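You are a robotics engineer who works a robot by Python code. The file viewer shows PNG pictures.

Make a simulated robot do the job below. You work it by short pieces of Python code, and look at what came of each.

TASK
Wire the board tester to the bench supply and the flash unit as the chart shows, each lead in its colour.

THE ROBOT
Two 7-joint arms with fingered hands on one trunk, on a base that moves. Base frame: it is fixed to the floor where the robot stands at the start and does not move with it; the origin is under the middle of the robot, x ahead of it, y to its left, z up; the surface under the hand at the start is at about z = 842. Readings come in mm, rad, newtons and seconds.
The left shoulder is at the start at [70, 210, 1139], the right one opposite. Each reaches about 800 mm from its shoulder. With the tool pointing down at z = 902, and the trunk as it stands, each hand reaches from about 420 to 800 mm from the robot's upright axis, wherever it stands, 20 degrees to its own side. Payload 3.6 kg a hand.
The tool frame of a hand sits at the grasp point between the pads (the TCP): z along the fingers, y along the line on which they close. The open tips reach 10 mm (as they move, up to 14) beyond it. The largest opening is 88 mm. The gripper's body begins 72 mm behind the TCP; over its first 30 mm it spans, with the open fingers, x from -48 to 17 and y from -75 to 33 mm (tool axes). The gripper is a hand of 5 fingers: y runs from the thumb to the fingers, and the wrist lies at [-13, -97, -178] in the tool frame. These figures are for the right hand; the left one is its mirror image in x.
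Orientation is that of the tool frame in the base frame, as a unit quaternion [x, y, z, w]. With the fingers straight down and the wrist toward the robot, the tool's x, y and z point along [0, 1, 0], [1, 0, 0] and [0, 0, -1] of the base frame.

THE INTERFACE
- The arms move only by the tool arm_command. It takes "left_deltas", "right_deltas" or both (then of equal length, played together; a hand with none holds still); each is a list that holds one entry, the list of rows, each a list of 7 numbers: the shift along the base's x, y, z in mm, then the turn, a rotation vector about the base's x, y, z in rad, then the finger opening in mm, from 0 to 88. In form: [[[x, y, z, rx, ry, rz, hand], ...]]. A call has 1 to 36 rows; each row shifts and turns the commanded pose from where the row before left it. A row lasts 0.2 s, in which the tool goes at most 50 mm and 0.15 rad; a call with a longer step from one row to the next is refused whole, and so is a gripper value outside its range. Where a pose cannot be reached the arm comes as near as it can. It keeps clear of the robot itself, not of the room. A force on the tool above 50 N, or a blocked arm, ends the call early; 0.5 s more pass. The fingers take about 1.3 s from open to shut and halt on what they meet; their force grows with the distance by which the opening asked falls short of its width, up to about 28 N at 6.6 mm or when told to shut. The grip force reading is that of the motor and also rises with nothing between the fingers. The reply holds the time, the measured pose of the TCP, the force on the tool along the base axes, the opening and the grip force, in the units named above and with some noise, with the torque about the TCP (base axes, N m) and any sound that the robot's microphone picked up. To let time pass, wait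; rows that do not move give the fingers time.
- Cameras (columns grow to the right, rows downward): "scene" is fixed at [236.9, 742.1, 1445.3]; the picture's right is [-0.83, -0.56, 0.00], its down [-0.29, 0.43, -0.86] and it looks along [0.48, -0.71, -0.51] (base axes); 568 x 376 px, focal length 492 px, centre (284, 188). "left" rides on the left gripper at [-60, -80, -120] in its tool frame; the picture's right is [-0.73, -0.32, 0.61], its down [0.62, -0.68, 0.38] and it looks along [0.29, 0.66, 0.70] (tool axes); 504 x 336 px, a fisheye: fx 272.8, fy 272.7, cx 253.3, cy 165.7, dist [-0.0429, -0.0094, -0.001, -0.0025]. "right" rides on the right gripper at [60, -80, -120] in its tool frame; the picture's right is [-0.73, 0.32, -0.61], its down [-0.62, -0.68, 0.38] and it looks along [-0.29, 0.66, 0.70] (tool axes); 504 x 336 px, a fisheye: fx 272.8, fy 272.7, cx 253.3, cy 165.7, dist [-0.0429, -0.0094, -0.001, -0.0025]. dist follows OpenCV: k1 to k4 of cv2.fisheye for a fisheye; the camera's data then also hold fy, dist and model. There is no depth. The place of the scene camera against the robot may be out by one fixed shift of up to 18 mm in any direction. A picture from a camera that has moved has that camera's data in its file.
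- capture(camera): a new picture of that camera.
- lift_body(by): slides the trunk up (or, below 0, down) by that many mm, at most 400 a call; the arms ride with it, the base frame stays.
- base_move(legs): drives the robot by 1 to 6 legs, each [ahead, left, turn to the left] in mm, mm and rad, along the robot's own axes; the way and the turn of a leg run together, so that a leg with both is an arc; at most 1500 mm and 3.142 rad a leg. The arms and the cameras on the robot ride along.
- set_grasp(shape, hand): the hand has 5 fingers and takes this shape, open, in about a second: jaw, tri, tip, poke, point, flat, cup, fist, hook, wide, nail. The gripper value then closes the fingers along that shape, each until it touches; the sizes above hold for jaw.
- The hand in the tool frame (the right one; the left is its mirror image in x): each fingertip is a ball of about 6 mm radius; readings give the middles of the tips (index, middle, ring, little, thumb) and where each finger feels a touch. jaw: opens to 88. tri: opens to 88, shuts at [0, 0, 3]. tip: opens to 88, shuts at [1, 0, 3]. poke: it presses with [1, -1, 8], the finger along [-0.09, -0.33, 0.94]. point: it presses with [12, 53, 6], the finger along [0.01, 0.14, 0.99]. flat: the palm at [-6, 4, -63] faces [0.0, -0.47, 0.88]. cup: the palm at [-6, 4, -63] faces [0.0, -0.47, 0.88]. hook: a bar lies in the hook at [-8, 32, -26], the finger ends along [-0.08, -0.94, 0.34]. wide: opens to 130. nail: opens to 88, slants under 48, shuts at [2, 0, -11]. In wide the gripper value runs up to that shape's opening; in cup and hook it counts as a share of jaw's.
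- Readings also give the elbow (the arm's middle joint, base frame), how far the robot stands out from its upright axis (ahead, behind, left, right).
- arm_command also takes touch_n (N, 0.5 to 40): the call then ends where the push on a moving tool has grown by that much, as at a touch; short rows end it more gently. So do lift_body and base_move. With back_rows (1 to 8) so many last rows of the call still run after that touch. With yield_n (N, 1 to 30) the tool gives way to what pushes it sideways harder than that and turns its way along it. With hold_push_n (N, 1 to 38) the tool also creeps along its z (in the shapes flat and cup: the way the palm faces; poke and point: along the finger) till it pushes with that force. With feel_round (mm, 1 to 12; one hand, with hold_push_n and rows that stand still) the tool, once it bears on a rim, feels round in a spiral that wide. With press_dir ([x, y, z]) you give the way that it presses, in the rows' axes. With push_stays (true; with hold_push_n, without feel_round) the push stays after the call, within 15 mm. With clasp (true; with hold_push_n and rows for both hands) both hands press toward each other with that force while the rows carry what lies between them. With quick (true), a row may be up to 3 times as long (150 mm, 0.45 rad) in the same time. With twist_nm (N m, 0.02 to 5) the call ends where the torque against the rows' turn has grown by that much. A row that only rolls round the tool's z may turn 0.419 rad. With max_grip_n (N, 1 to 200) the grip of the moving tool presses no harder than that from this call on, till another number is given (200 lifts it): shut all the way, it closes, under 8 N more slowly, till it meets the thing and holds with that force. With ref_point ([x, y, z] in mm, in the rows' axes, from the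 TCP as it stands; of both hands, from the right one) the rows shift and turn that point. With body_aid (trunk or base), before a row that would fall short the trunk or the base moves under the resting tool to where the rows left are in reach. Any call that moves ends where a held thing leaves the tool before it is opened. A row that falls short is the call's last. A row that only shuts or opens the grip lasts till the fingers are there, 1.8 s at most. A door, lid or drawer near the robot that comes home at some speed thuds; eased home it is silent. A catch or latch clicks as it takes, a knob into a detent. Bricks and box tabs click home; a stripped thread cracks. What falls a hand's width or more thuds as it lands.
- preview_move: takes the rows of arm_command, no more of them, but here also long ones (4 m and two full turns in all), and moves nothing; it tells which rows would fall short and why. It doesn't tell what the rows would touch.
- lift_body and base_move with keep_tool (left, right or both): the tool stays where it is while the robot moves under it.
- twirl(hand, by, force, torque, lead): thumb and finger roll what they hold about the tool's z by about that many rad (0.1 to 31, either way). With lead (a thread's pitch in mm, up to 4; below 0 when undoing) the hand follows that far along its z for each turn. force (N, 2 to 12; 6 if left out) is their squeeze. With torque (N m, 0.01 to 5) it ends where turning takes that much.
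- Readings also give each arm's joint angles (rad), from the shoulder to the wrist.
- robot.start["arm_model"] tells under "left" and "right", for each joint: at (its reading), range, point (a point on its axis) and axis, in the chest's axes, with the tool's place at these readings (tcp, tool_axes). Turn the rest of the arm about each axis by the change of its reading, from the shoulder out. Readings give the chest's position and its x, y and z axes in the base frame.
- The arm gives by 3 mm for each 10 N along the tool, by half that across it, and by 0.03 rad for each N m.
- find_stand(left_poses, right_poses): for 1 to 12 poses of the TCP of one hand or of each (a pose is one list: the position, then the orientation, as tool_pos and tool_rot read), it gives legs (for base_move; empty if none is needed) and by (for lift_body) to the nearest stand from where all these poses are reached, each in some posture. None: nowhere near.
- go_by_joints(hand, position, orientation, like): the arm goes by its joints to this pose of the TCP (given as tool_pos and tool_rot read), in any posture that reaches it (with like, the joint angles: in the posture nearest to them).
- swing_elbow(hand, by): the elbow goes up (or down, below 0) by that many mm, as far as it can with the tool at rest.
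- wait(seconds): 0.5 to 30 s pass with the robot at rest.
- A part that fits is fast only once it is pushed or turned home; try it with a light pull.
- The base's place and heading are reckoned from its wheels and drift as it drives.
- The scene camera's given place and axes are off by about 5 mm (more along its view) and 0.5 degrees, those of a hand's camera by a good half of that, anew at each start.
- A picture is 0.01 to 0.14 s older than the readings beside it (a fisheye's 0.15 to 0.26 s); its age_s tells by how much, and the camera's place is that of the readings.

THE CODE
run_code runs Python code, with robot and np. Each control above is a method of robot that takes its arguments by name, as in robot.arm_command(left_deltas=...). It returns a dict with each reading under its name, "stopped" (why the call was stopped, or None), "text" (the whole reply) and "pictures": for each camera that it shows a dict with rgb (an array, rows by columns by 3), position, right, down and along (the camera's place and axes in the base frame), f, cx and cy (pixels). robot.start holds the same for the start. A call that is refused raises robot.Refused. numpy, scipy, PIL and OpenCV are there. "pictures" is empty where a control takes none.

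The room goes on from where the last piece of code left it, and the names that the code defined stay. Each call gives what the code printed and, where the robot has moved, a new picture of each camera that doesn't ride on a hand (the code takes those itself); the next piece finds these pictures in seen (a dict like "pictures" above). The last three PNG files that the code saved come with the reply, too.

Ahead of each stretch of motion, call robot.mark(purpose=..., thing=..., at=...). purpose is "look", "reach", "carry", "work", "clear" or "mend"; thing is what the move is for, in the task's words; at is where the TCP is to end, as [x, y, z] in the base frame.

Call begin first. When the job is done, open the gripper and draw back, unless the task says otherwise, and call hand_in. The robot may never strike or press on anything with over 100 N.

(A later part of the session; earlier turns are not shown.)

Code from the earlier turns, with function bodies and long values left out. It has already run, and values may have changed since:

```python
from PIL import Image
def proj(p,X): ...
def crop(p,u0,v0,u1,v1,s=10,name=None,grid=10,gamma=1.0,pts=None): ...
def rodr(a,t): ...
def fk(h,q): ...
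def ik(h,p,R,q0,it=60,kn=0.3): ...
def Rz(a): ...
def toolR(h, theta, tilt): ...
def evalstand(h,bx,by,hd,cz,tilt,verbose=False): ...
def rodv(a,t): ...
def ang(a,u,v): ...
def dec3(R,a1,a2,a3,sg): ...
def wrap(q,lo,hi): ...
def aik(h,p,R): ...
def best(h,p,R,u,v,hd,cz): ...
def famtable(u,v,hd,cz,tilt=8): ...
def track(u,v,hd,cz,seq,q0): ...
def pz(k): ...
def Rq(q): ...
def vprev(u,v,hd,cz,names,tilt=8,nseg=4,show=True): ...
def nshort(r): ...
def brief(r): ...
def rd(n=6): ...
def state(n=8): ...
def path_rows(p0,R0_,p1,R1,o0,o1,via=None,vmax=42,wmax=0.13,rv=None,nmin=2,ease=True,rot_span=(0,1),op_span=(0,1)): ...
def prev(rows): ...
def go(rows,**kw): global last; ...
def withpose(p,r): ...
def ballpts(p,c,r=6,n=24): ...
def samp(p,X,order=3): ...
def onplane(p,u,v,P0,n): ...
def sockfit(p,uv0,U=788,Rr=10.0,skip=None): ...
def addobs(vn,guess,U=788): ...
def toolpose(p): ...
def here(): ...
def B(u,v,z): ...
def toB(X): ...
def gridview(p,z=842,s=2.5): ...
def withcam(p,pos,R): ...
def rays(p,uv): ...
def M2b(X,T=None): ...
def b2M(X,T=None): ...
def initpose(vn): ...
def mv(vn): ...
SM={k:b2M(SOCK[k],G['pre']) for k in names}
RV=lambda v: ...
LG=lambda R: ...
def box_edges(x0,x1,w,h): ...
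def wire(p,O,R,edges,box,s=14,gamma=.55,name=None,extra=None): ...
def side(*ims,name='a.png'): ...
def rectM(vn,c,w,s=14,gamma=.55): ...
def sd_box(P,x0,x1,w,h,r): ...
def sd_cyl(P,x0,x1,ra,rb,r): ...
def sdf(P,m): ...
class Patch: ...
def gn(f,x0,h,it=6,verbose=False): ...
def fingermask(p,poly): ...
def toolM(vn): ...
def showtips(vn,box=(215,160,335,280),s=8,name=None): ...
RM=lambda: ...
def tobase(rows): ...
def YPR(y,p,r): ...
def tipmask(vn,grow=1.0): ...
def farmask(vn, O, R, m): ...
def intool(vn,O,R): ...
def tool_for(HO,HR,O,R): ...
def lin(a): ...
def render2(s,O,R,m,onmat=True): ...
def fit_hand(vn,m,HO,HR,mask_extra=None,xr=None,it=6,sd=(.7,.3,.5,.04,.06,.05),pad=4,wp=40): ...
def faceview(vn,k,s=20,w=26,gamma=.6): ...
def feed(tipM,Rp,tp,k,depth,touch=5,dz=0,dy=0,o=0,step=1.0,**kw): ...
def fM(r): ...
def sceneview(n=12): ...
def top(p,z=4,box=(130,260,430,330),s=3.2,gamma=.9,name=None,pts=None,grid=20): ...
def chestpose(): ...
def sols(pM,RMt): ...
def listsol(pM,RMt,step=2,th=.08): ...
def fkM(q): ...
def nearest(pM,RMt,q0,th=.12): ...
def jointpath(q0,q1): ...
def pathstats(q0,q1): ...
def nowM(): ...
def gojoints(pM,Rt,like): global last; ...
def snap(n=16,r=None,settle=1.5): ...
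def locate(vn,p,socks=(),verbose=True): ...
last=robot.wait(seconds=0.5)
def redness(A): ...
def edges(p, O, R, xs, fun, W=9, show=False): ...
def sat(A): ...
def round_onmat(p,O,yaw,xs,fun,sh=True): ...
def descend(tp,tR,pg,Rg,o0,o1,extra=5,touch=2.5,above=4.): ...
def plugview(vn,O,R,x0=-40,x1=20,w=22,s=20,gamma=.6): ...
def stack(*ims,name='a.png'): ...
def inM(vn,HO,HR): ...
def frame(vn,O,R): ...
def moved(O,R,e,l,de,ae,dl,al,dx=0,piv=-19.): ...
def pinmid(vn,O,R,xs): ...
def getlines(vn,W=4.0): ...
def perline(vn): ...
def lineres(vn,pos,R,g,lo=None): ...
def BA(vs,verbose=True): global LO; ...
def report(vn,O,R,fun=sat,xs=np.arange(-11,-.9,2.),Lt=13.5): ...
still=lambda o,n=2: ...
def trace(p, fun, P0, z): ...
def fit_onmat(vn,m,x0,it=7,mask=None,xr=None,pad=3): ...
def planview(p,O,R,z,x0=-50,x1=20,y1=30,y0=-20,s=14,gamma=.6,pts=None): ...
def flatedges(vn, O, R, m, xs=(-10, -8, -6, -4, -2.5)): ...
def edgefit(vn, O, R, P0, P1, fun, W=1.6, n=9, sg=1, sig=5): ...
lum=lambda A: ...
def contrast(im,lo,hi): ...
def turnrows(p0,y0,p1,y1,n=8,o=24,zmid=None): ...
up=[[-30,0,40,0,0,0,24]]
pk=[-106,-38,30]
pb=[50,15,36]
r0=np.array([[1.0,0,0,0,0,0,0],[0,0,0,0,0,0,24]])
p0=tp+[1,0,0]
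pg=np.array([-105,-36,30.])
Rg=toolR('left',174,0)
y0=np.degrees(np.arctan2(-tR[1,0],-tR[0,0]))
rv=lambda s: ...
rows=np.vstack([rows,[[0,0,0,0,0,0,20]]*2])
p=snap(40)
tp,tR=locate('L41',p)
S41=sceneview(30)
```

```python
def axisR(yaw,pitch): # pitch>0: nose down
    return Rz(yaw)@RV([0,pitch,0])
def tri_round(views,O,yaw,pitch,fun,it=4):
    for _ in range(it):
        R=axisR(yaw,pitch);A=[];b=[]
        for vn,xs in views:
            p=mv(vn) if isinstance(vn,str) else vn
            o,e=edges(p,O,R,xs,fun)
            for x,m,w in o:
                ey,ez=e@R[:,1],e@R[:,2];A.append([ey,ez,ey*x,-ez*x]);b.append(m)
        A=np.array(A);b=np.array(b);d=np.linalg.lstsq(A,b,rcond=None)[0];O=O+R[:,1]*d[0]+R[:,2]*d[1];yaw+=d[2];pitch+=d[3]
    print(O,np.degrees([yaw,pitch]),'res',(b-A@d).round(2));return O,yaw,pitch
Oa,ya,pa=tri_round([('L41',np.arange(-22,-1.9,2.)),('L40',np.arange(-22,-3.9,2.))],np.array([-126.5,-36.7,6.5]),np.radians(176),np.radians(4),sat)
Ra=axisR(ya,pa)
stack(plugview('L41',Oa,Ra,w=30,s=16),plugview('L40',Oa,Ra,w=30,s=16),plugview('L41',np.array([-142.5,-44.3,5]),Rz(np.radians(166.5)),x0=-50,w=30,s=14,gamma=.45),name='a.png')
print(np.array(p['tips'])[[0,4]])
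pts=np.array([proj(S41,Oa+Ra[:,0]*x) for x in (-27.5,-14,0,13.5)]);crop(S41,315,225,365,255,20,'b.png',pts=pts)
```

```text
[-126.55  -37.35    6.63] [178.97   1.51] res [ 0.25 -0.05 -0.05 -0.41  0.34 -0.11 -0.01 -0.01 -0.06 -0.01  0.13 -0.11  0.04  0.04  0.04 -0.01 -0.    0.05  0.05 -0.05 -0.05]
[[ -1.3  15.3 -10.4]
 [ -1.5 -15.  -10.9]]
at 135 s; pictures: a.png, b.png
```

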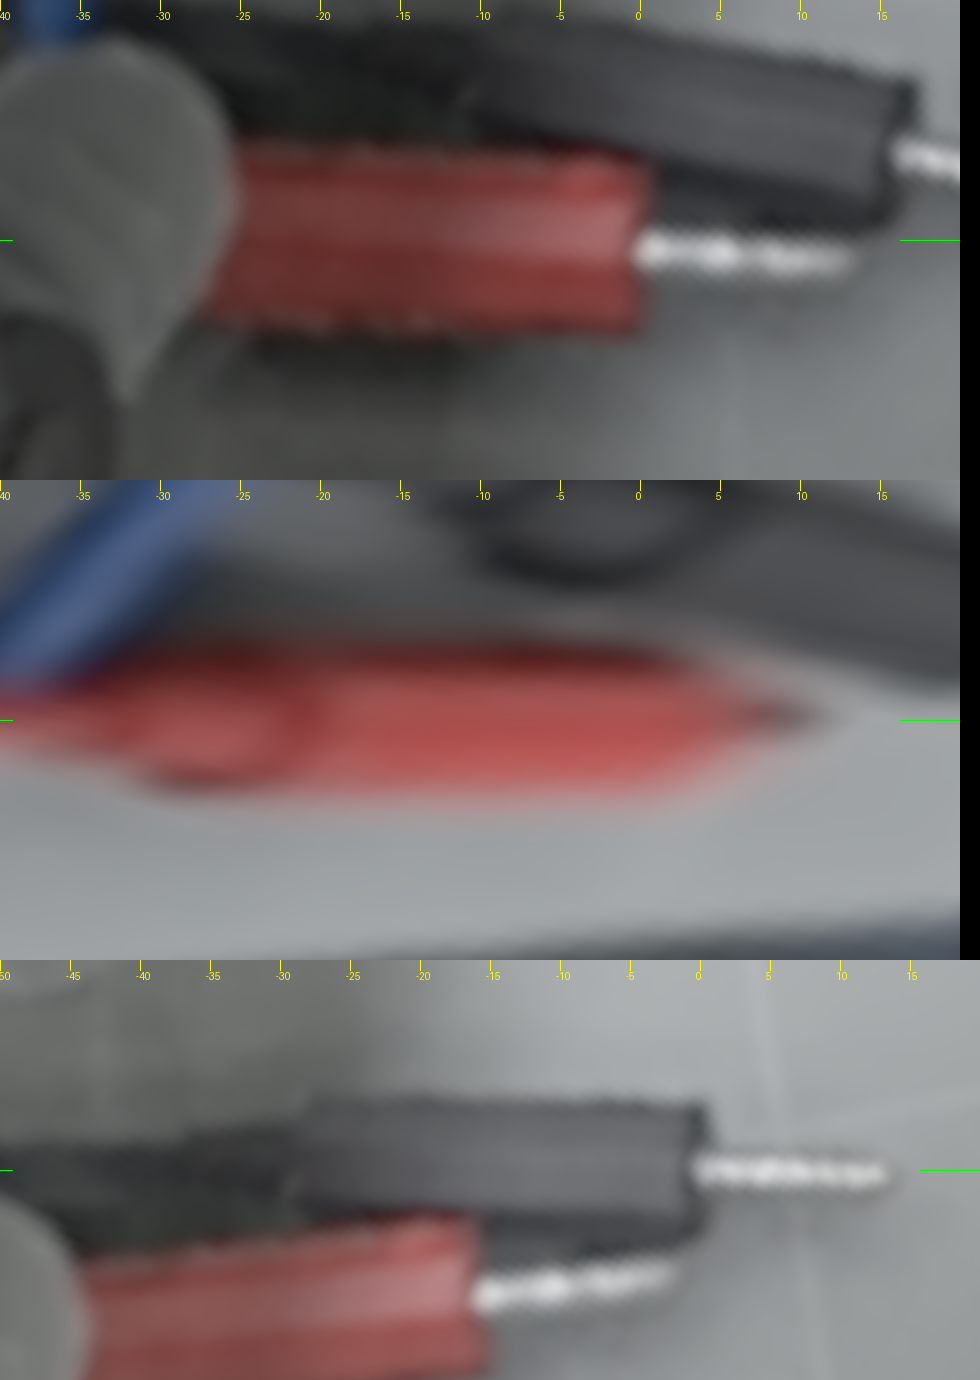

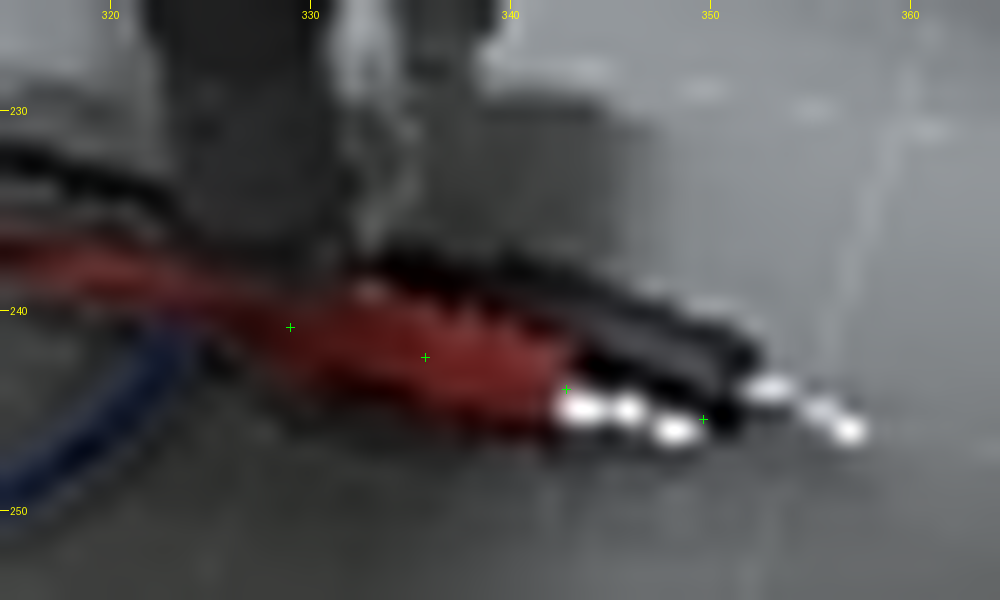

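```python
def tri_round(views,O,yaw,pitch,fun,prior=(),it=4):
    for _ in range(it):
        R=axisR(yaw,pitch);A=[];b=[]
        for vn,xs,w in views:
            p=mv(vn) if isinstance(vn,str) else vn
            o,e=edges(p,O,R,xs,fun)
            for x,m,_w in o:
                ey,ez=e@R[:,1],e@R[:,2];A.append(np.array([ey,ez,ey*x,-ez*x])*w);b.append(m*w)
        for x,z,w in prior: A.append(np.array([0,1,0,-x])*w);b.append((z-(O+R[:,0]*x)[2])*w)
        A=np.array(A);b=np.array(b);d=np.linalg.lstsq(A,b,rcond=None)[0];O=O+R[:,1]*d[0]+R[:,2]*d[1];yaw+=d[2];pitch+=d[3]
    print(O,np.degrees([yaw,pitch]));return O,yaw,pitch
Oa,ya,pa=tri_round([('L41',np.arange(-22,-1.9,2.),1),('L40',np.arange(-20,-3.9,2.),.4)],Oa,ya,pa,sat,prior=[(0,5.3,.7),(-38,9.2,.7)])
Ra=axisR(ya,pa);c=Oa-Ra[:,0]*21.5;print('pinch',c)
Rg=toolR('left',np.degrees(ya),0);pg=np.r_[c[:2]-3.0*Ra[:2,1],c[2]-7.3];print(pg)
tp,tR=toolM('L41')
rows=path_rows(tp,tR,pg+[0,0,7],Rg,17,17,via=[np.r_[pg[:2],tp[2]-3],np.r_[pg[:2],pg[2]+18]],vmax=7,rot_span=(0,.5))
rows=np.vstack([rows,[[0,0,-1,0,0,0,17]]*7,[[0,0,0,0,0,0,17]]*2])
robot.mark(purpose='reach',thing='red lead, free plug',at=M2b(pg).tolist())
if prev(tobase(rows)): go(tobase(rows),touch_n=2.2)
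p=snap(40);tp,tR=locate('L42',p)
stack(plugview('L41',Oa,Ra,w=34,s=18),plugview('L42',Oa,Ra,w=34,s=18),name='a.png');print(np.array(p['tips'])[[0,4]])
```

```text
[-126.54  -37.81    5.69] [180.8    5.31]
pinch [-105.13  -37.51    7.68]
[-105.17  -34.51    0.38]
preview: every row is in reach
{'time_s': 137.6, 'stopped': "stopped in row 11 (left hand): the force on the tool changed by as much as was asked; the commanded pose now lies on the row's line, as far along as the tool got", 'tool_pos': [588.2, 65.3, 845.0], 'tool_rot': [0.99, 0.141, 0.001, 0.0], 'ft_force': [-0.6, -1.4, 0.4], 'wrist_torque': [-0.02, 0.01, -0.02], 'opening': 16.5, 'grip_force': 0.1, 'joint angles': [1.127, 1.567, -2.48, 1.637, 0.604, 0.454, 0.223], 'robot x, y, heading': [194.8, -233.0, -0.503], 'chest position': [196.0, -232.4, 1337.1]}
  > left_touch: [[-4.2, 18.3, -4.6], -, -, -, -]
  > left joints allow a turn about the tool's z of: [4.014, -1.571]
  > stopped in row 11 (left hand): the force on the tool changed by as much as was asked; the commanded pose now lies on the row's line, as far along as the tool got
L42 lines 256 med 0.04 [] tool [-105.13  -34.43    3.54] sd [0.02 0.04 0.05] reading [-104.03  -33.52    3.73] rot vs reading [-0.02 -0.08  0.  ]
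[[ -1.3  15.3 -10.4]
 [ -1.5 -15.  -10.9]]
at 138 s; pictures: scene, a.png
```

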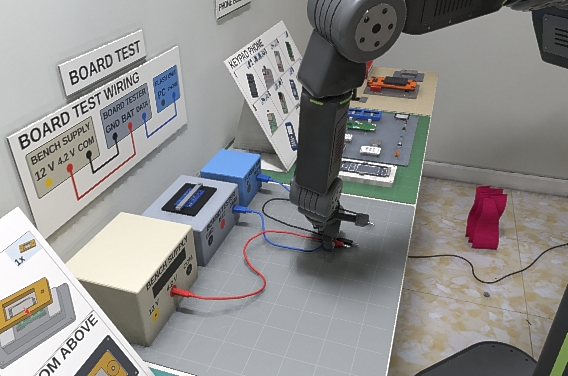

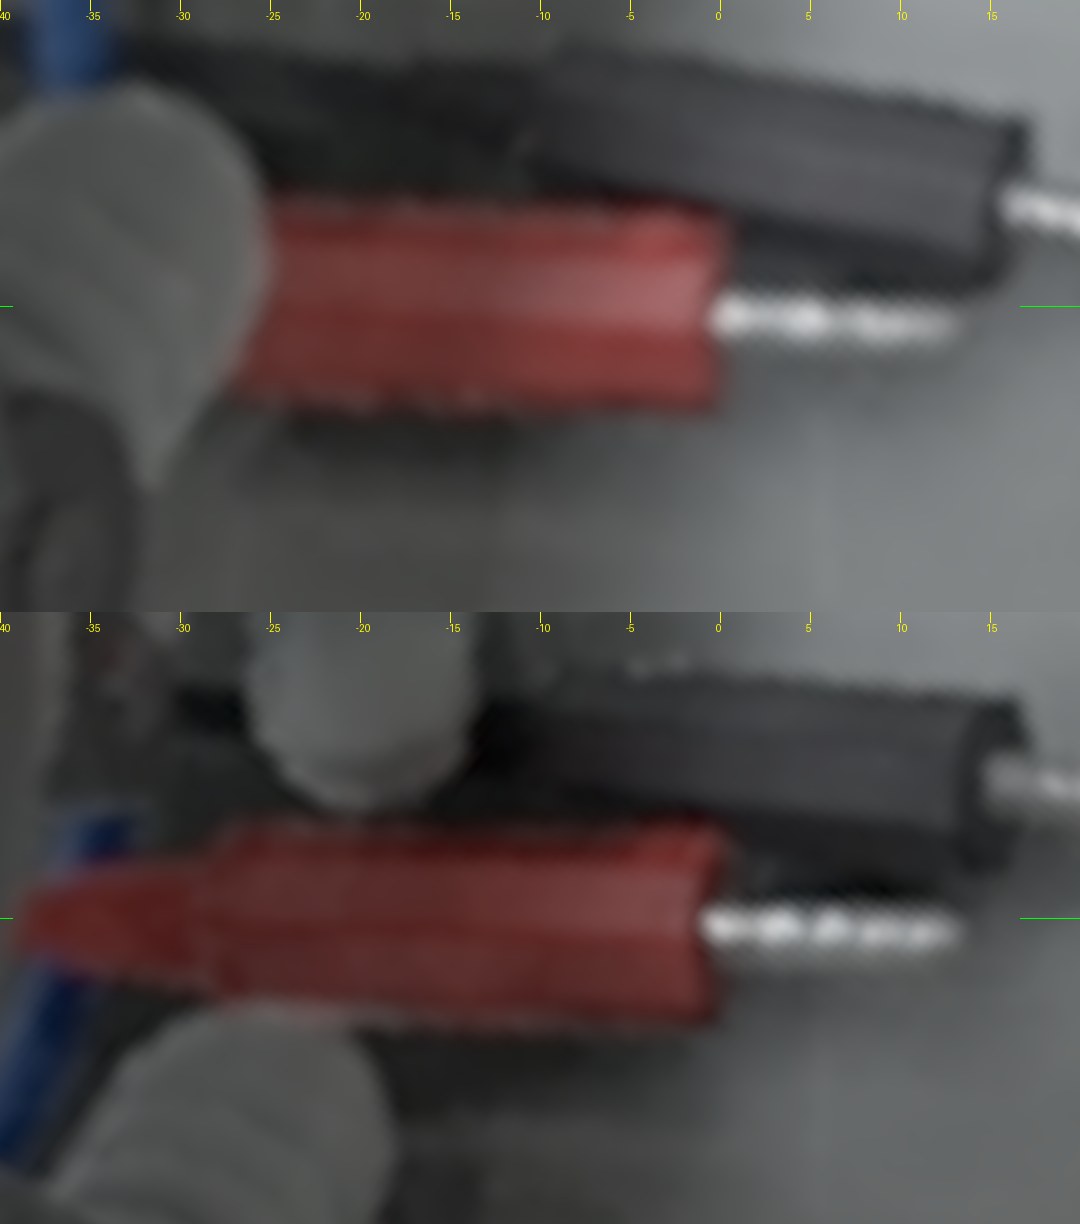

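```python
rows=[[0,1.2,.5,0,0,0,17],[0,2,.1,0,0,0,17],[0,2,-.8,0,0,0,17],[0,1.2,-1.2,0,0,0,17],[0,.3,-1.1,0,0,0,17],[0,0,-.7,0,0,0,17]]+[[0,0,0,0,0,0,17]]*3
robot.mark(purpose='reach',thing='red lead, free plug',at=M2b(tp+[0,6.7,-3.2]).tolist())
go(tobase(rows),touch_n=3.5)
p=snap(40);tp,tR=locate('L43',p);S43=sceneview(30)
stack(plugview('L42',Oa,Ra,w=34,s=18),plugview('L43',Oa,Ra,w=34,s=18),name='a.png');print(np.array(p['tips'])[[0,4]])
crop(S43,315,225,365,255,20,'b.png',pts=pts)
```

```text
{'time_s': 139.6, 'stopped': None, 'tool_pos': [585.7, 70.8, 840.3], 'tool_rot': [0.99, 0.142, 0.001, 0.0], 'ft_force': [0.7, -0.1, 0.3], 'wrist_torque': [-0.06, -0.03, 0.02], 'opening': 16.3, 'grip_force': 0.0, 'joint angles': [1.108, 1.552, -2.491, 1.613, 0.642, 0.483, 0.192], 'robot x, y, heading': [194.8, -233.0, -0.503], 'chest position': [196.1, -232.4, 1337.2]}
  > left_mean force: [0.41, -0.08, 0.79]
  > left_touch: [[-3.3, 23.1, -8.5], -, -, -, -]
  > right_mean force: [0.18, 0.02, -0.32]
  > left joints allow a turn about the tool's z of: [4.014, -1.571]
L43 lines 243 med 0.05 [] tool [-105.08  -27.94    0.06] sd [0.02 0.04 0.06] reading [-104.97  -27.55   -0.97] rot vs reading [-0.03 -0.07 -0.1 ]
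[[ -1.3  15.3 -10.4]
 [ -1.5 -15.  -10.9]]
at 140 s; pictures: scene, a.png, b.png
```

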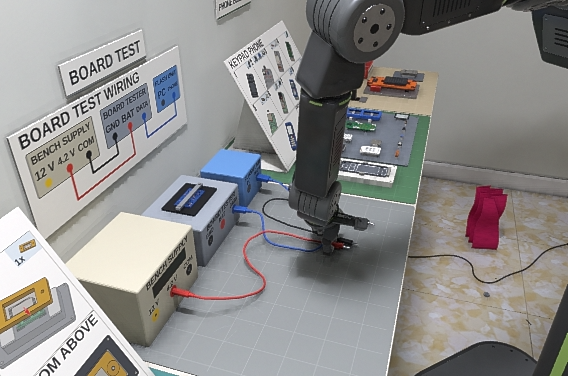

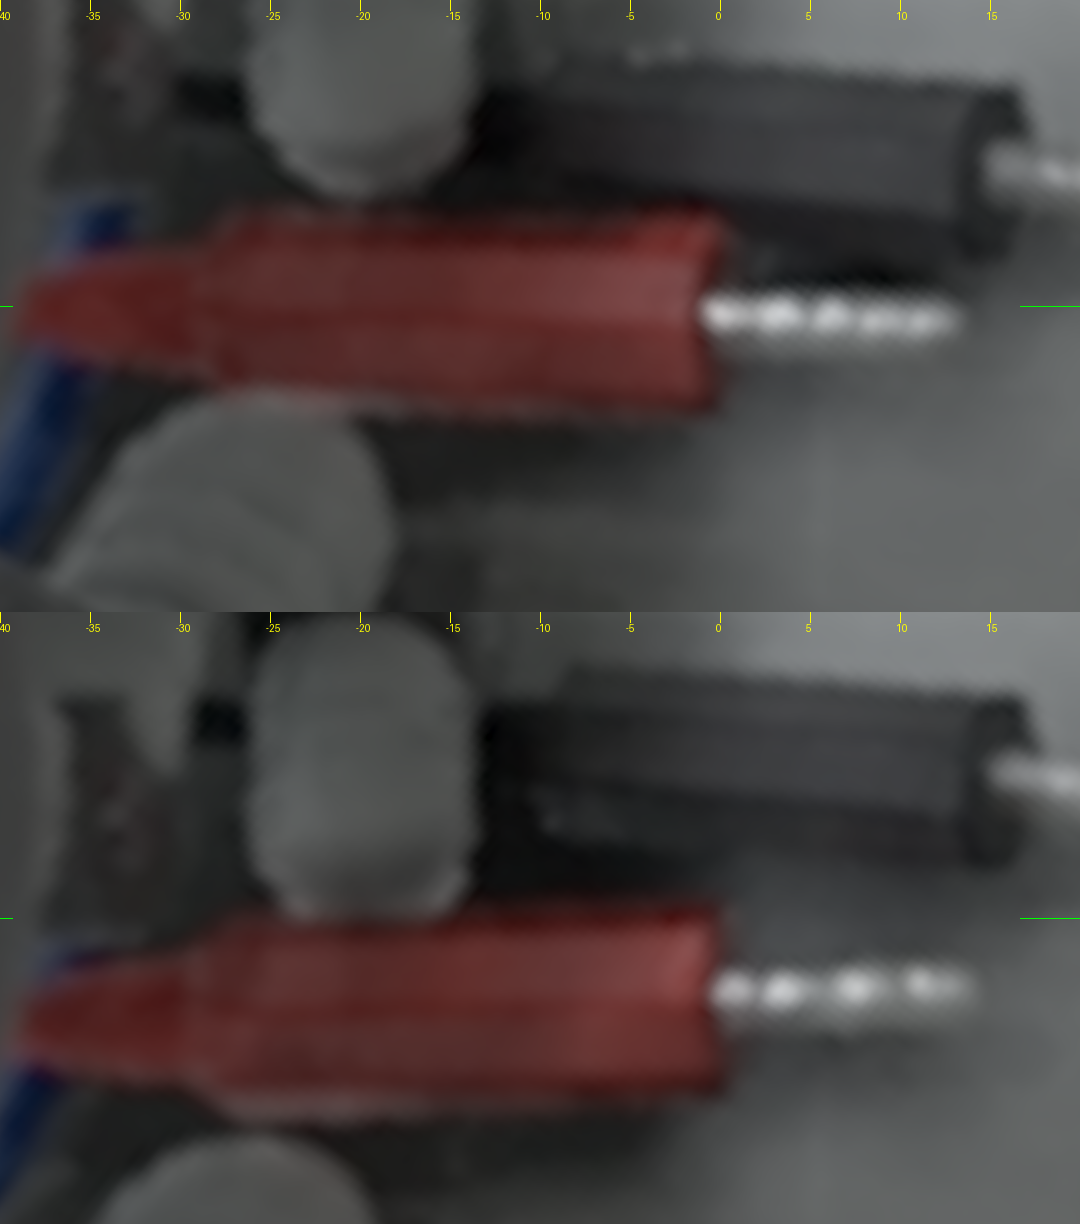

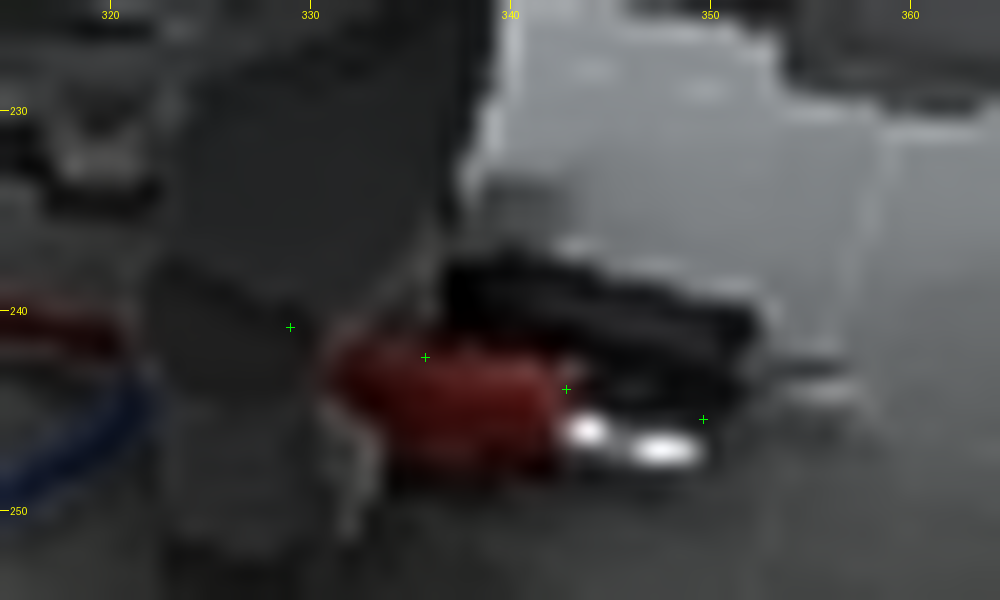

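```python
Ob,yb,pb_=tri_round([('L43',np.arange(-12,-1.9,2.),1),('L43',np.array([-33,-31.]),1)],Oa+[0,5.3,0],ya+.04,pa,sat,prior=[(0,5.5,3),(-38,9.2,3)])
robot.mark(purpose='reach',thing='red lead, free plug',at=M2b(tp).tolist())
go([[0]*7]*2,max_grip_n=7)
p=snap(40);tp,tR=locate('L44',p)
Rb=axisR(yb,pb_)
stack(plugview('L43',Ob,Rb,w=30,s=18),plugview('L44',Ob,Rb,w=30,s=18),name='a.png');print(np.array(p['tips'])[[0,4]])
report('L43',Ob,Rb);report('L44',Ob,Rb)
```

```text
[-126.53  -32.39    5.5 ] [183.72   5.59]
{'time_s': 141.2, 'stopped': None, 'tool_pos': [585.7, 70.7, 840.5], 'tool_rot': [0.99, 0.142, 0.001, 0.0], 'ft_force': [0.5, -0.5, 1.3], 'wrist_torque': [-0.01, 0.03, 0.03], 'opening': 5.6, 'grip_force': 7.0, 'joint angles': [1.108, 1.553, -2.491, 1.613, 0.641, 0.483, 0.194], 'robot x, y, heading': [194.8, -233.0, -0.503], 'chest position': [196.1, -232.6, 1337.2]}
  > left_mean force: [0.53, 0.0, 1.38]
  > left_touch: [[0.0, 4.2, -6.0], -, -, -, [-0.1, -6.7, -6.5]]
  > right_mean force: [0.16, 0.12, -0.17]
  > left joints allow a turn about the tool's z of: [4.014, -1.571]
L44 lines 247 med 0.04 [] tool [-105.25  -28.13    0.22] sd [0.02 0.04 0.05] reading [-105.    -27.65   -0.77] rot vs reading [-0.05 -0.06 -0.11]
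[[ -2.9   7.5  -9. ]
 [ -1.8 -10.6 -12.1]]
L43 body mid [-0.1   0.    0.1  -0.05 -0.05  0.05] w [10.  10.  10.   9.9  9.9  9.9]
   pin ridge [0.4, 0.3, 0.3]
L44 body mid [-3.8  -3.95 -4.   -4.05 -4.   -3.9 ] w [9.6 9.1 9.2 9.1 9.2 9.2]
   pin ridge [-4.1, -4.1, -4.3]
at 141 s; pictures: scene, a.png
```

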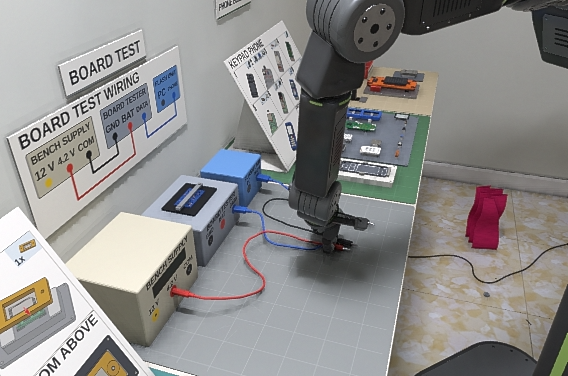

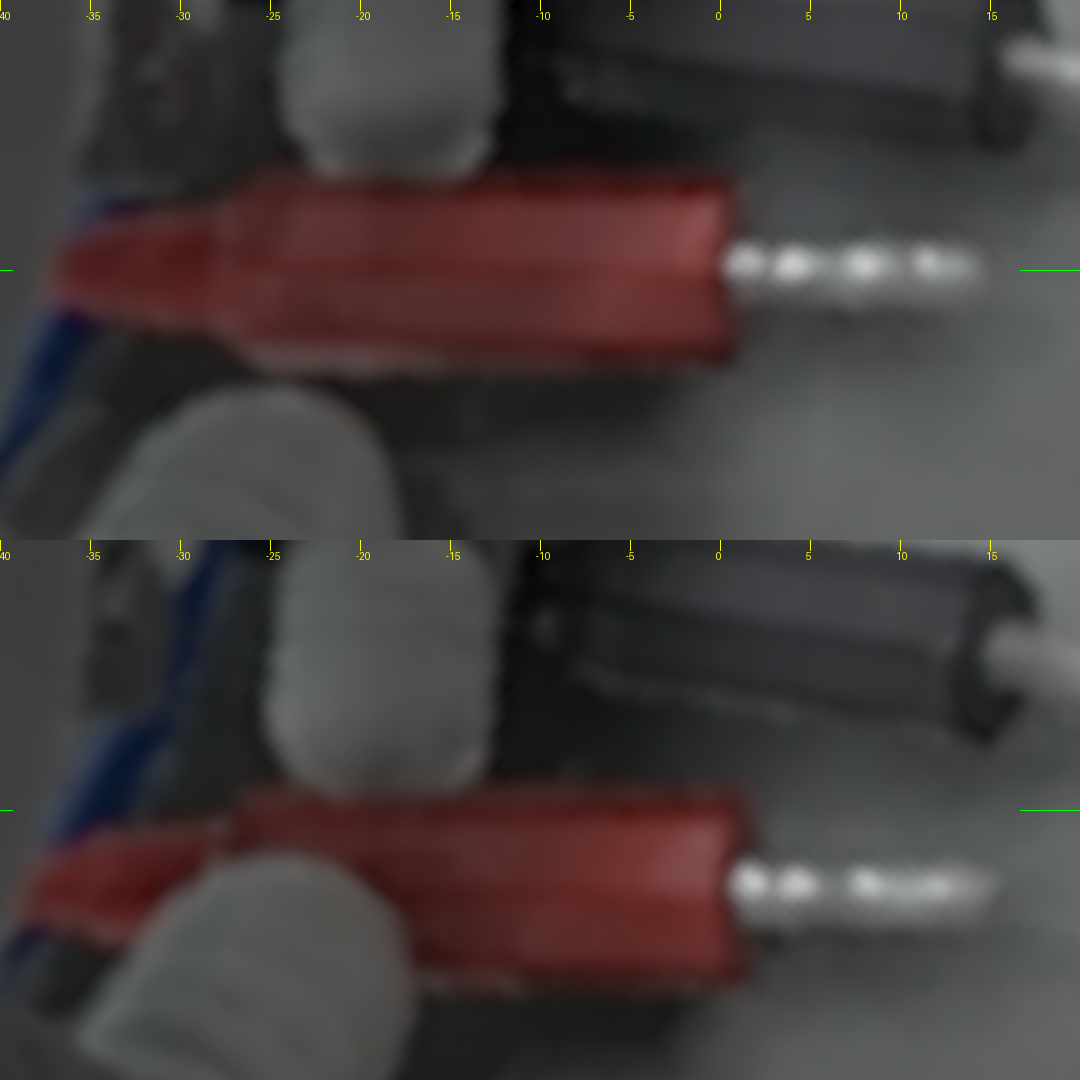

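```python
Oc,yc,pc=tri_round([('L44',np.arange(-12,-1.9,2.),1)],Ob+Rb[:,0]*1.0+[0,4.3,0],yb,np.radians(3.7),sat,prior=[(0,5.1,3),(-21,6.4,3)])
O44,R44=Oc,axisR(yc,pc);HO,HR=intool('L44',O44,R44);print(HO,HR)
tp,tR=toolM('L44');y0=np.degrees(np.arctan2(-tR[1,0],-tR[0,0]))%360
yh=y0-np.degrees(yc);th=np.degrees(pc)
R1=toolR('left',yh,th);print('plug axis at the end',R1@HR[:,0])
p1=SM['BAT']-[14+13.5,0,0]-R1@HO;print(p1,y0,yh,th)
lift=np.array([[0,0,3,0,0,0,0],[0,0,6,0,0,0,0],[0,0,8,0,0,0,0]]);p0=tp+[0,0,17]
rv=lambda s: toolR('left',y0+(yh-y0)*s,th*s)
rows=path_rows(p0,rv(0),p1,R1,0,0,via=[p0+[0,0,50],[-115,45,75],[-50,45,60],[-10,p1[1],p1[2]+2]],rv=rv,rot_span=(.04,.85),wmax=.145,vmax=30)
rows=np.vstack([lift,rows]);print(len(rows));print(np.c_[np.cumsum(rows[:,:3],0)+tp,y0+np.degrees(np.cumsum(rows[:,5]))][::3])
ok=prev(tobase(rows))
```

```text
[-127.56  -27.29    5.1 ] [181.31   3.55]
[-22.28  -1.11  -4.95] [[-1.    0.01 -0.06]
 [ 0.01  1.    0.  ]
 [ 0.06  0.   -1.  ]]
plug axis at the end [ 1. -0.  0.]
[51.97 16.15 35.41] 180.7178525194392 -0.5942839505807171 3.5491508974917325
38
[[-105.25  -28.13    3.22  180.72]
 [-105.26  -28.01   20.34  180.72]
 [-105.46  -25.09   32.55  173.7 ]
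 [-104.98  -15.73   46.28  156.72]
 [-100.62    0.16   57.21  136.48]
 [ -87.69   17.27   61.72  113.92]
 [ -66.64   27.1    59.31   89.96]
 [ -43.37   28.85   53.71   65.54]
 [ -20.69   26.31   47.68   41.58]
 [   0.56   22.38   42.46   19.02]
 [  19.83   18.92   38.67   -0.59]
 [  36.29   16.86   36.46   -0.59]
 [  48.84   16.18   35.53   -0.59]]
Traceback (most recent call last):
  File "code103", line 11, in <module>
    ok=prev(tobase(rows))
  File "code13", line 26, in prev
    r=robot.preview_move(left_deltas=[np.array(rows).tolist()]);print('preview:',r['text'].split('left fingertips')[0].strip());return r['text'].startswith('every')
Refused: the rows must be a list of 1 to 36 entries
at 141 s; pictures: none, as the robot has not moved
```

```python
rows=path_rows(tp,rv(0),p1,R1,0,0,via=[tp+[0,0,75],[-115,45,75],[-50,45,60],[-10,p1[1],p1[2]+2]],rv=rv,rot_span=(.07,.92),wmax=.148,vmax=30)
print(len(rows));print(np.c_[np.cumsum(rows[:,:3],0)+tp,y0+np.degrees(np.cumsum(rows[:,5]))][::3])
rows=np.vstack([rows,[[0]*7]*min(3,36-len(rows))])
robot.mark(purpose='carry',thing='red lead, plug to BAT',at=M2b(p1).tolist())
if prev(tobase(rows)):
    go(tobase(rows),max_grip_n=9)
    p=snap(40);tp,tR=locate('L45',p);S45=sceneview(40)
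    O45,R45=inM('L45',HO,HR);print(O45,R45[:,0]);report('L45',O45,R45)
    stack(plugview('L44',O44,R44,w=26,s=18),plugview('L45',O45,R45,w=26,s=18),name='a.png');print(np.array(p['tips'])[[0,4]])
    crop(S45,160,150,380,310,6,'b.png',gamma=.8)
```

```text
33
[[-105.26  -28.06    3.78  180.72]
 [-105.4   -26.26   18.17  179.26]
 [-105.34  -19.46   36.24  161.69]
 [-102.46   -4.6    53.4   140.77]
 [ -89.99   15.27   62.25  117.56]
 [ -66.37   27.16   59.91   93.12]
 [ -40.19   28.67   53.17   68.49]
 [ -15.14   25.35   46.34   44.75]
 [   7.88   20.99   40.91   22.95]
 [  28.07   17.75   37.43    4.15]
 [  44.19   16.33   35.8    -0.59]]
preview: every row is in reach
{'time_s': 148.6, 'stopped': None, 'tool_pos': [726.4, 157.6, 876.2], 'tool_rot': [-0.131, 0.991, 0.004, 0.027], 'ft_force': [0.2, 0.0, -0.3], 'wrist_torque': [-0.03, 0.04, -0.02], 'opening': 4.7, 'grip_force': 3.6, 'joint angles': [1.016, 1.351, -1.918, 1.442, -2.054, 1.216, -0.377], 'robot x, y, heading': [194.8, -233.0, -0.503], 'chest position': [196.8, -233.2, 1339.2]}
  > left_mean force: [0.04, 0.28, -0.21]
  > left_touch: [[-2.5, 2.8, -7.6], -, -, -, [-1.4, -6.2, -7.6]]
  > right_mean force: [0.1, 0.04, 0.21]
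  > left joints allow a turn about the tool's z of: [1.047, -1.745]
L45 lines 170 med 0.06 [] tool [53.23 16.13 35.33] sd [0.08 0.09 0.16] reading [53.81 18.5  34.93] rot vs reading [ 0.07 -0.07 -0.04]
[75.19 14.82 41.51] [ 1.  0. -0.]
L45 body mid [-2.35 -2.45 -2.6  -2.9  -3.15 -3.4 ] w [9.7 9.5 9.6 9.6 9.7 9.8]
   pin ridge [3.8, -3.8, -4.5]
[[ -3.    6.5 -10.9]
 [ -2.5  -9.7 -11.7]]
at 149 s; pictures: scene, a.png, b.png
```

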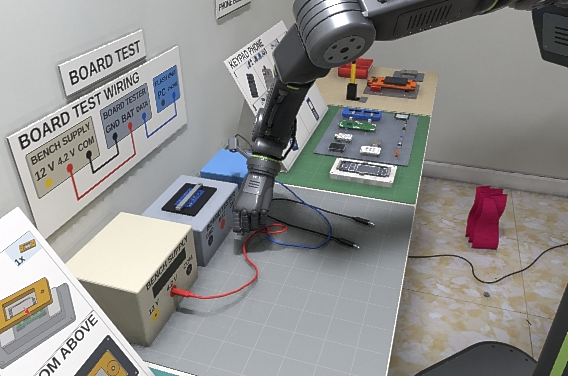

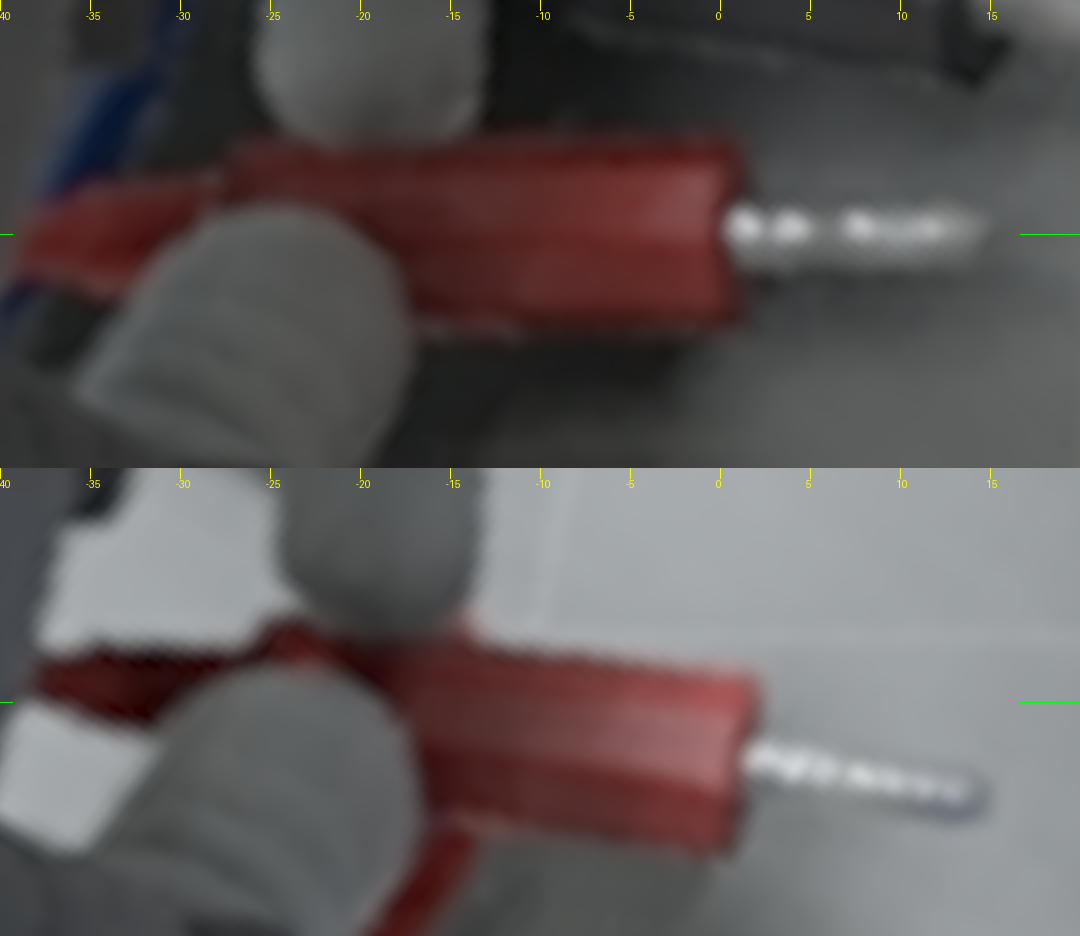

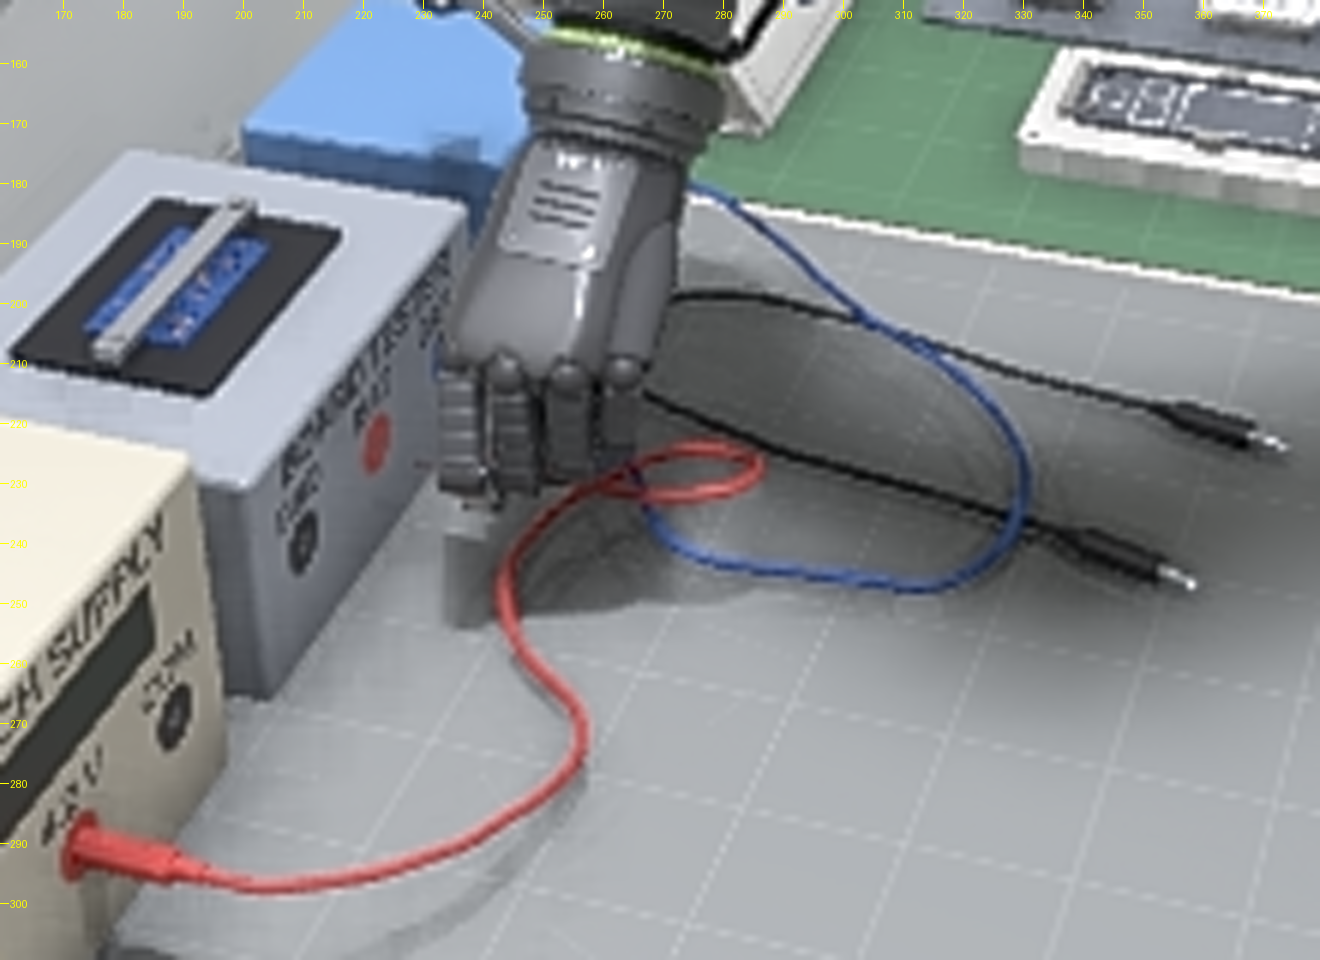

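```python
e,l=frame('L45',O45,R45);print(e,l)
S45=sceneview(80)
cands={}
for al in (0.09,0,-.09,-.17):
    Ox,Rx=moved(O45,R45,e,l,-1.25,-.118,-.9,al,dx=.9,piv=-20);cands[al]=(Ox,Rx);print(al,Ox,Rx[:,0],'tip',Ox+Rx[:,0]*13.5,proj(S45,Ox+Rx[:,0]*13.5))
pts=np.array([proj(S45,Ox+Rx[:,0]*x) for Ox,Rx in cands.values() for x in (13.5,7)]+[proj(S45,SM['BAT'])])
side(crop(S45,216,214,244,240,26,gamma=.9),crop(S45,216,214,244,240,26,gamma=.9,pts=pts),name='b.png')
Ox,Rx=cands[-.09];report('L45',Ox,Rx)
stack(plugview('L44',O44,R44,x0=-15,x1=18,w=16,s=32,gamma=.7),plugview('L45',Ox,Rx,x0=-15,x1=18,w=16,s=32,gamma=.7),name='a.png')
d=S45['rgb'].astype(float)-S41['rgb'].astype(float)*np.median(S45['rgb'][240:250,212:216])/np.median(S41['rgb'][240:250,212:216]);print(d[223:232,225:235].mean(-1).round())
```

```text
[0.   0.83 0.56] [ 0.   -0.56  0.83]
0.09 [75.88 11.37 40.22] [ 0.99 -0.14  0.  ] tip [89.23  9.42 40.28] [229.3  223.68]
0 [75.95 12.36 38.74] [ 0.99 -0.09 -0.07] tip [89.35 11.09 37.81] [228.98 225.19]
-0.09 [75.86 13.38 37.28] [ 0.99 -0.04 -0.14] tip [89.21 12.78 35.35] [228.78 226.72]
-0.17 [75.66 14.27 36.01] [ 0.98  0.   -0.21] tip [88.87 14.28 33.23] [228.7  228.07]
L45 body mid [-0.1  -0.05 -0.05 -0.05 -0.05 -0.05] w [9.6 9.7 9.7 9.7 9.9 9.9]
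   pin ridge [0.5, 0.2, 0.1]
[[ -9.  -8.  -7.  -6.  -4.  -2.   1.   4.  -0.   6.]
 [ -8.  -7.  -8.  -7.  -5.  -2.   1.   8.   1.   7.]
 [ -6.  -6.  -6.  -5.  -1.   3.   3.   8.   2. -17.]
 [ -4.  -7.  -7.  -1.  -6.   1.   9.  14.   2. -25.]
 [ -4.  -7.  -5.  -1. -22. -15.  -6.  10. -47. -59.]
 [ -5.  -5.  -5.   0.   2.   1.   3. -16. -45. -45.]
 [ -6.  -5.  -5.   0.   1.   6.   9.  -4. -61. -53.]
 [ -6.  -4.  -2.   0.   1.   3.   4. -10. -76. -72.]
 [ -5.  -3.  -1.   2.   2.   4.   5.   7. -73. -86.]]
at 149 s; pictures: b.png, a.png
```

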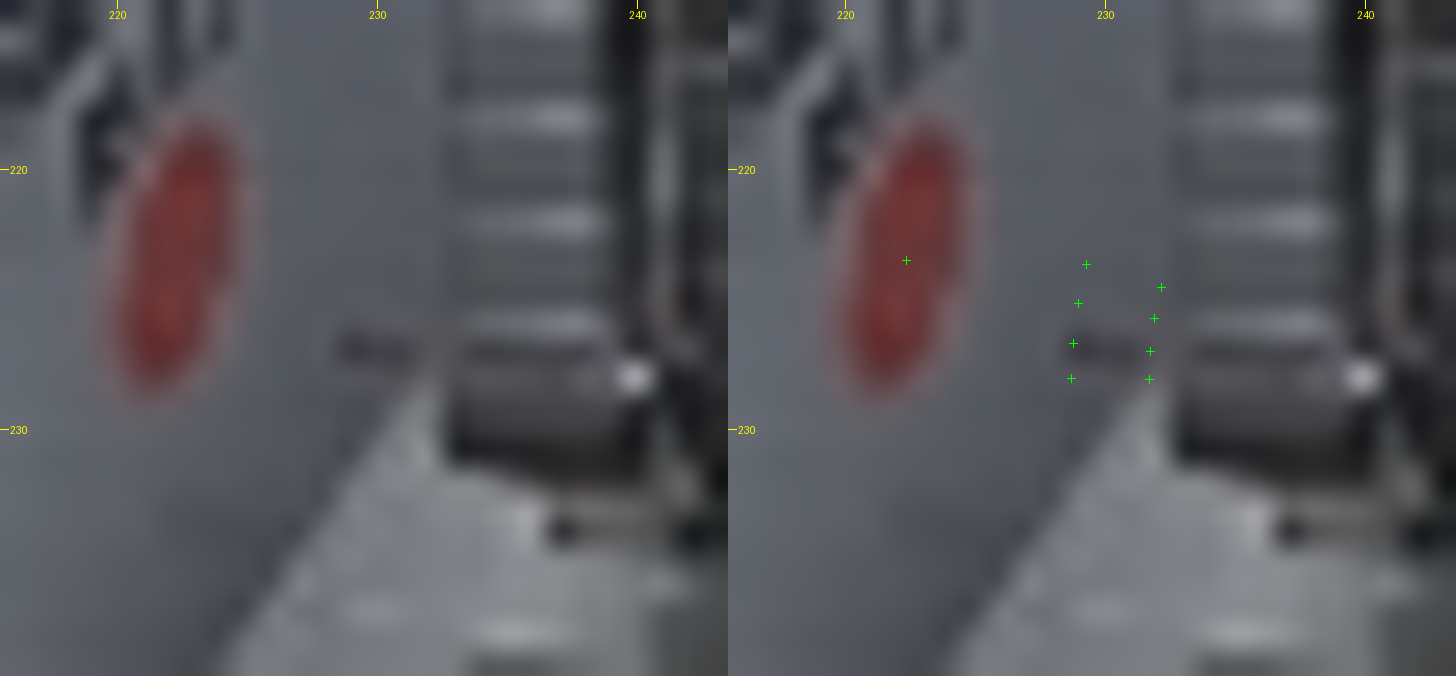

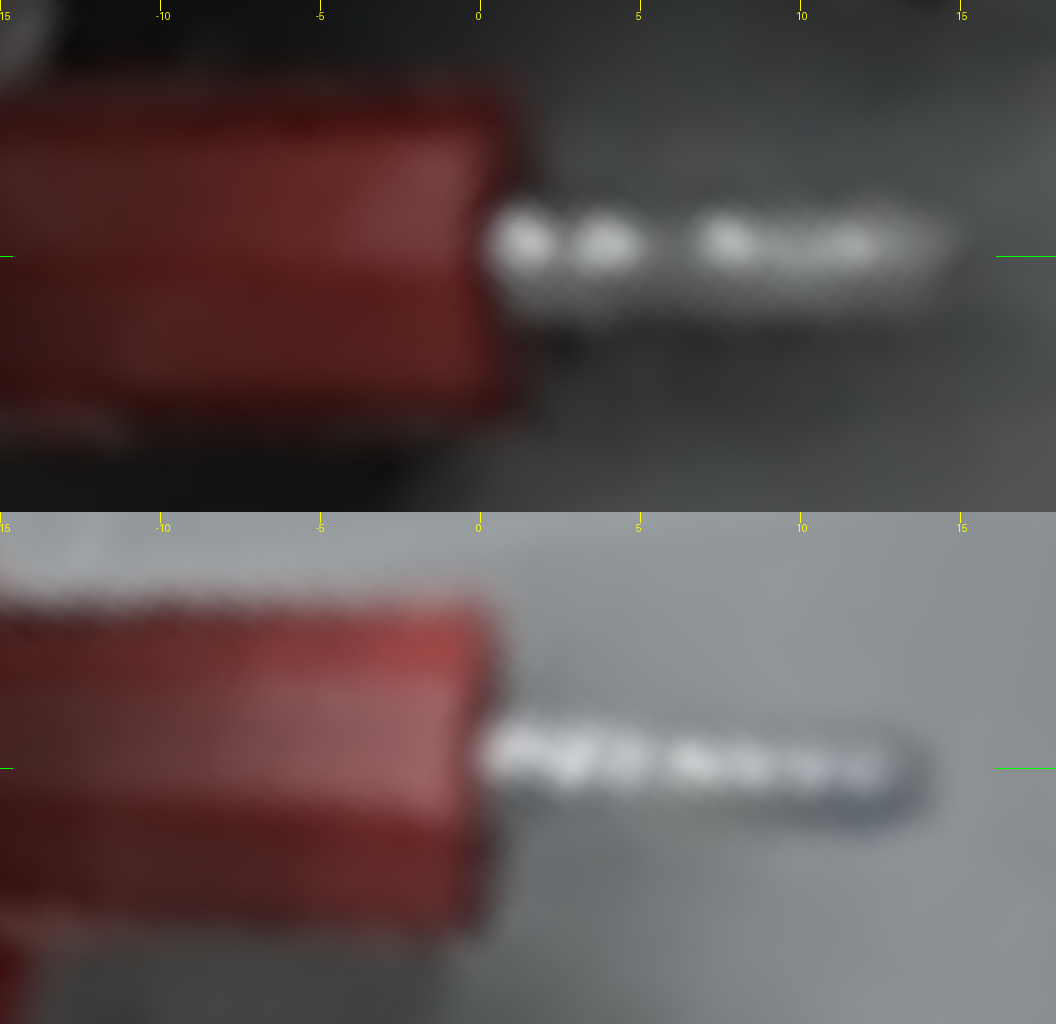

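```python
def aim(tipM,Rp,tp,k,gap,n=6,dy=0,dz=0,lead=.6):
    S=SM[k]+[-gap,dy,dz];ax=Rp[:,0];dr=np.cross(ax,[1,0,0]);dr*=np.arcsin(np.linalg.norm(dr))/max(np.linalg.norm(dr),1e-9)
    d=S-tipM-(RV(dr)@(tipM-tp)-(tipM-tp));t=np.linspace(0,1,n+1);s=3*t**2-2*t**3;s=.5*s+.5*t;sl=np.clip(s/lead,0,1)
    print('corr',d,np.degrees(dr));return np.array([[d[0]*a,d[1]*b,d[2]*b,*(dr*b),0] for a,b in zip(np.diff(s),np.diff(sl))])
Ox,Rx=cands[-.09];HO,HR=intool('L45',Ox,Rx);print(HO,HR[:,0])
tp,tR=toolM('L45');rows=aim(Ox+Rx[:,0]*13.7,Rx,tp,'BAT',5.5,n=6,lead=.8)
rows=tobase(np.vstack([rows,[[0]*7]*3]))
robot.mark(purpose='work',thing='red lead, plug into BAT',at=M2b(tp+[7,1,2]).tolist())
if prev(rows):
    go(rows)
    p=snap(40);tp,tR=locate('L46',p);S46=sceneview(80)
    O46,R46=inM('L46',HO,HR);print(O46,R46[:,0],'tip',O46+R46[:,0]*13.7);report('L46',O46,R46)
    stack(plugview('L45',Ox,Rx,x1=25,w=26,s=18),plugview('L46',O46,R46,x1=25,w=26,s=18),name='a.png');print(np.array(p['tips'])[[0,4]])
    pts=np.array([proj(S46,O46+R46[:,0]*x) for x in (13.5,7)]+[proj(S46,SM['BAT'])]);print(pts)
    side(crop(S46,214,212,242,238,26,gamma=.9),crop(S46,214,212,242,238,26,gamma=.9,pts=pts),name='b.png')
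```

```text
[-22.73  -2.56  -0.68] [-0.98 -0.04  0.2 ]
corr [6.73 0.44 1.24] [ 0.   -8.2   2.53]
preview: every row is in reach
{'time_s': 150.4, 'stopped': None, 'tool_pos': [731.7, 158.0, 877.4], 'tool_rot': [-0.15, 0.984, 0.015, 0.097], 'ft_force': [0.2, 0.2, 0.7], 'wrist_torque': [-0.03, 0.01, -0.02], 'opening': 4.7, 'grip_force': 3.6, 'joint angles': [0.995, 1.363, -1.92, 1.497, -2.171, 1.199, -0.173], 'robot x, y, heading': [194.8, -233.0, -0.503], 'chest position': [196.8, -233.2, 1339.2]}
  > left_mean force: [-0.27, -0.05, -0.08]
  > left_touch: [[-2.3, 3.1, -8.6], -, -, -, [-1.8, -5.8, -7.8]]
  > right_mean force: [-0.14, -0.14, 0.13]
  > left joints allow a turn about the tool's z of: [0.698, -4.712]
L46 lines 132 med 0.04 [] tool [58.84 17.01 36.15] sd [0.1  0.1  0.19] reading [59.02 17.47 36.13] rot vs reading [ 0.13 -0.12  0.05]
[81.06 15.17 41.3 ] [ 1. -0. -0.] tip [94.76 15.13 41.3 ]
L46 body mid [-0.05  0.    0.   -0.05 -0.1  -0.05] w [9.9 9.8 9.8 9.9 9.8 9.7]
   pin ridge [0.2, -0.0, -0.1]
[[ -3.    6.5 -10.9]
 [ -2.5  -9.7 -11.7]]
[[225.54 224.41]
 [228.64 225.01]
 [222.35 223.52]]
at 150 s; pictures: scene, a.png, b.png
```

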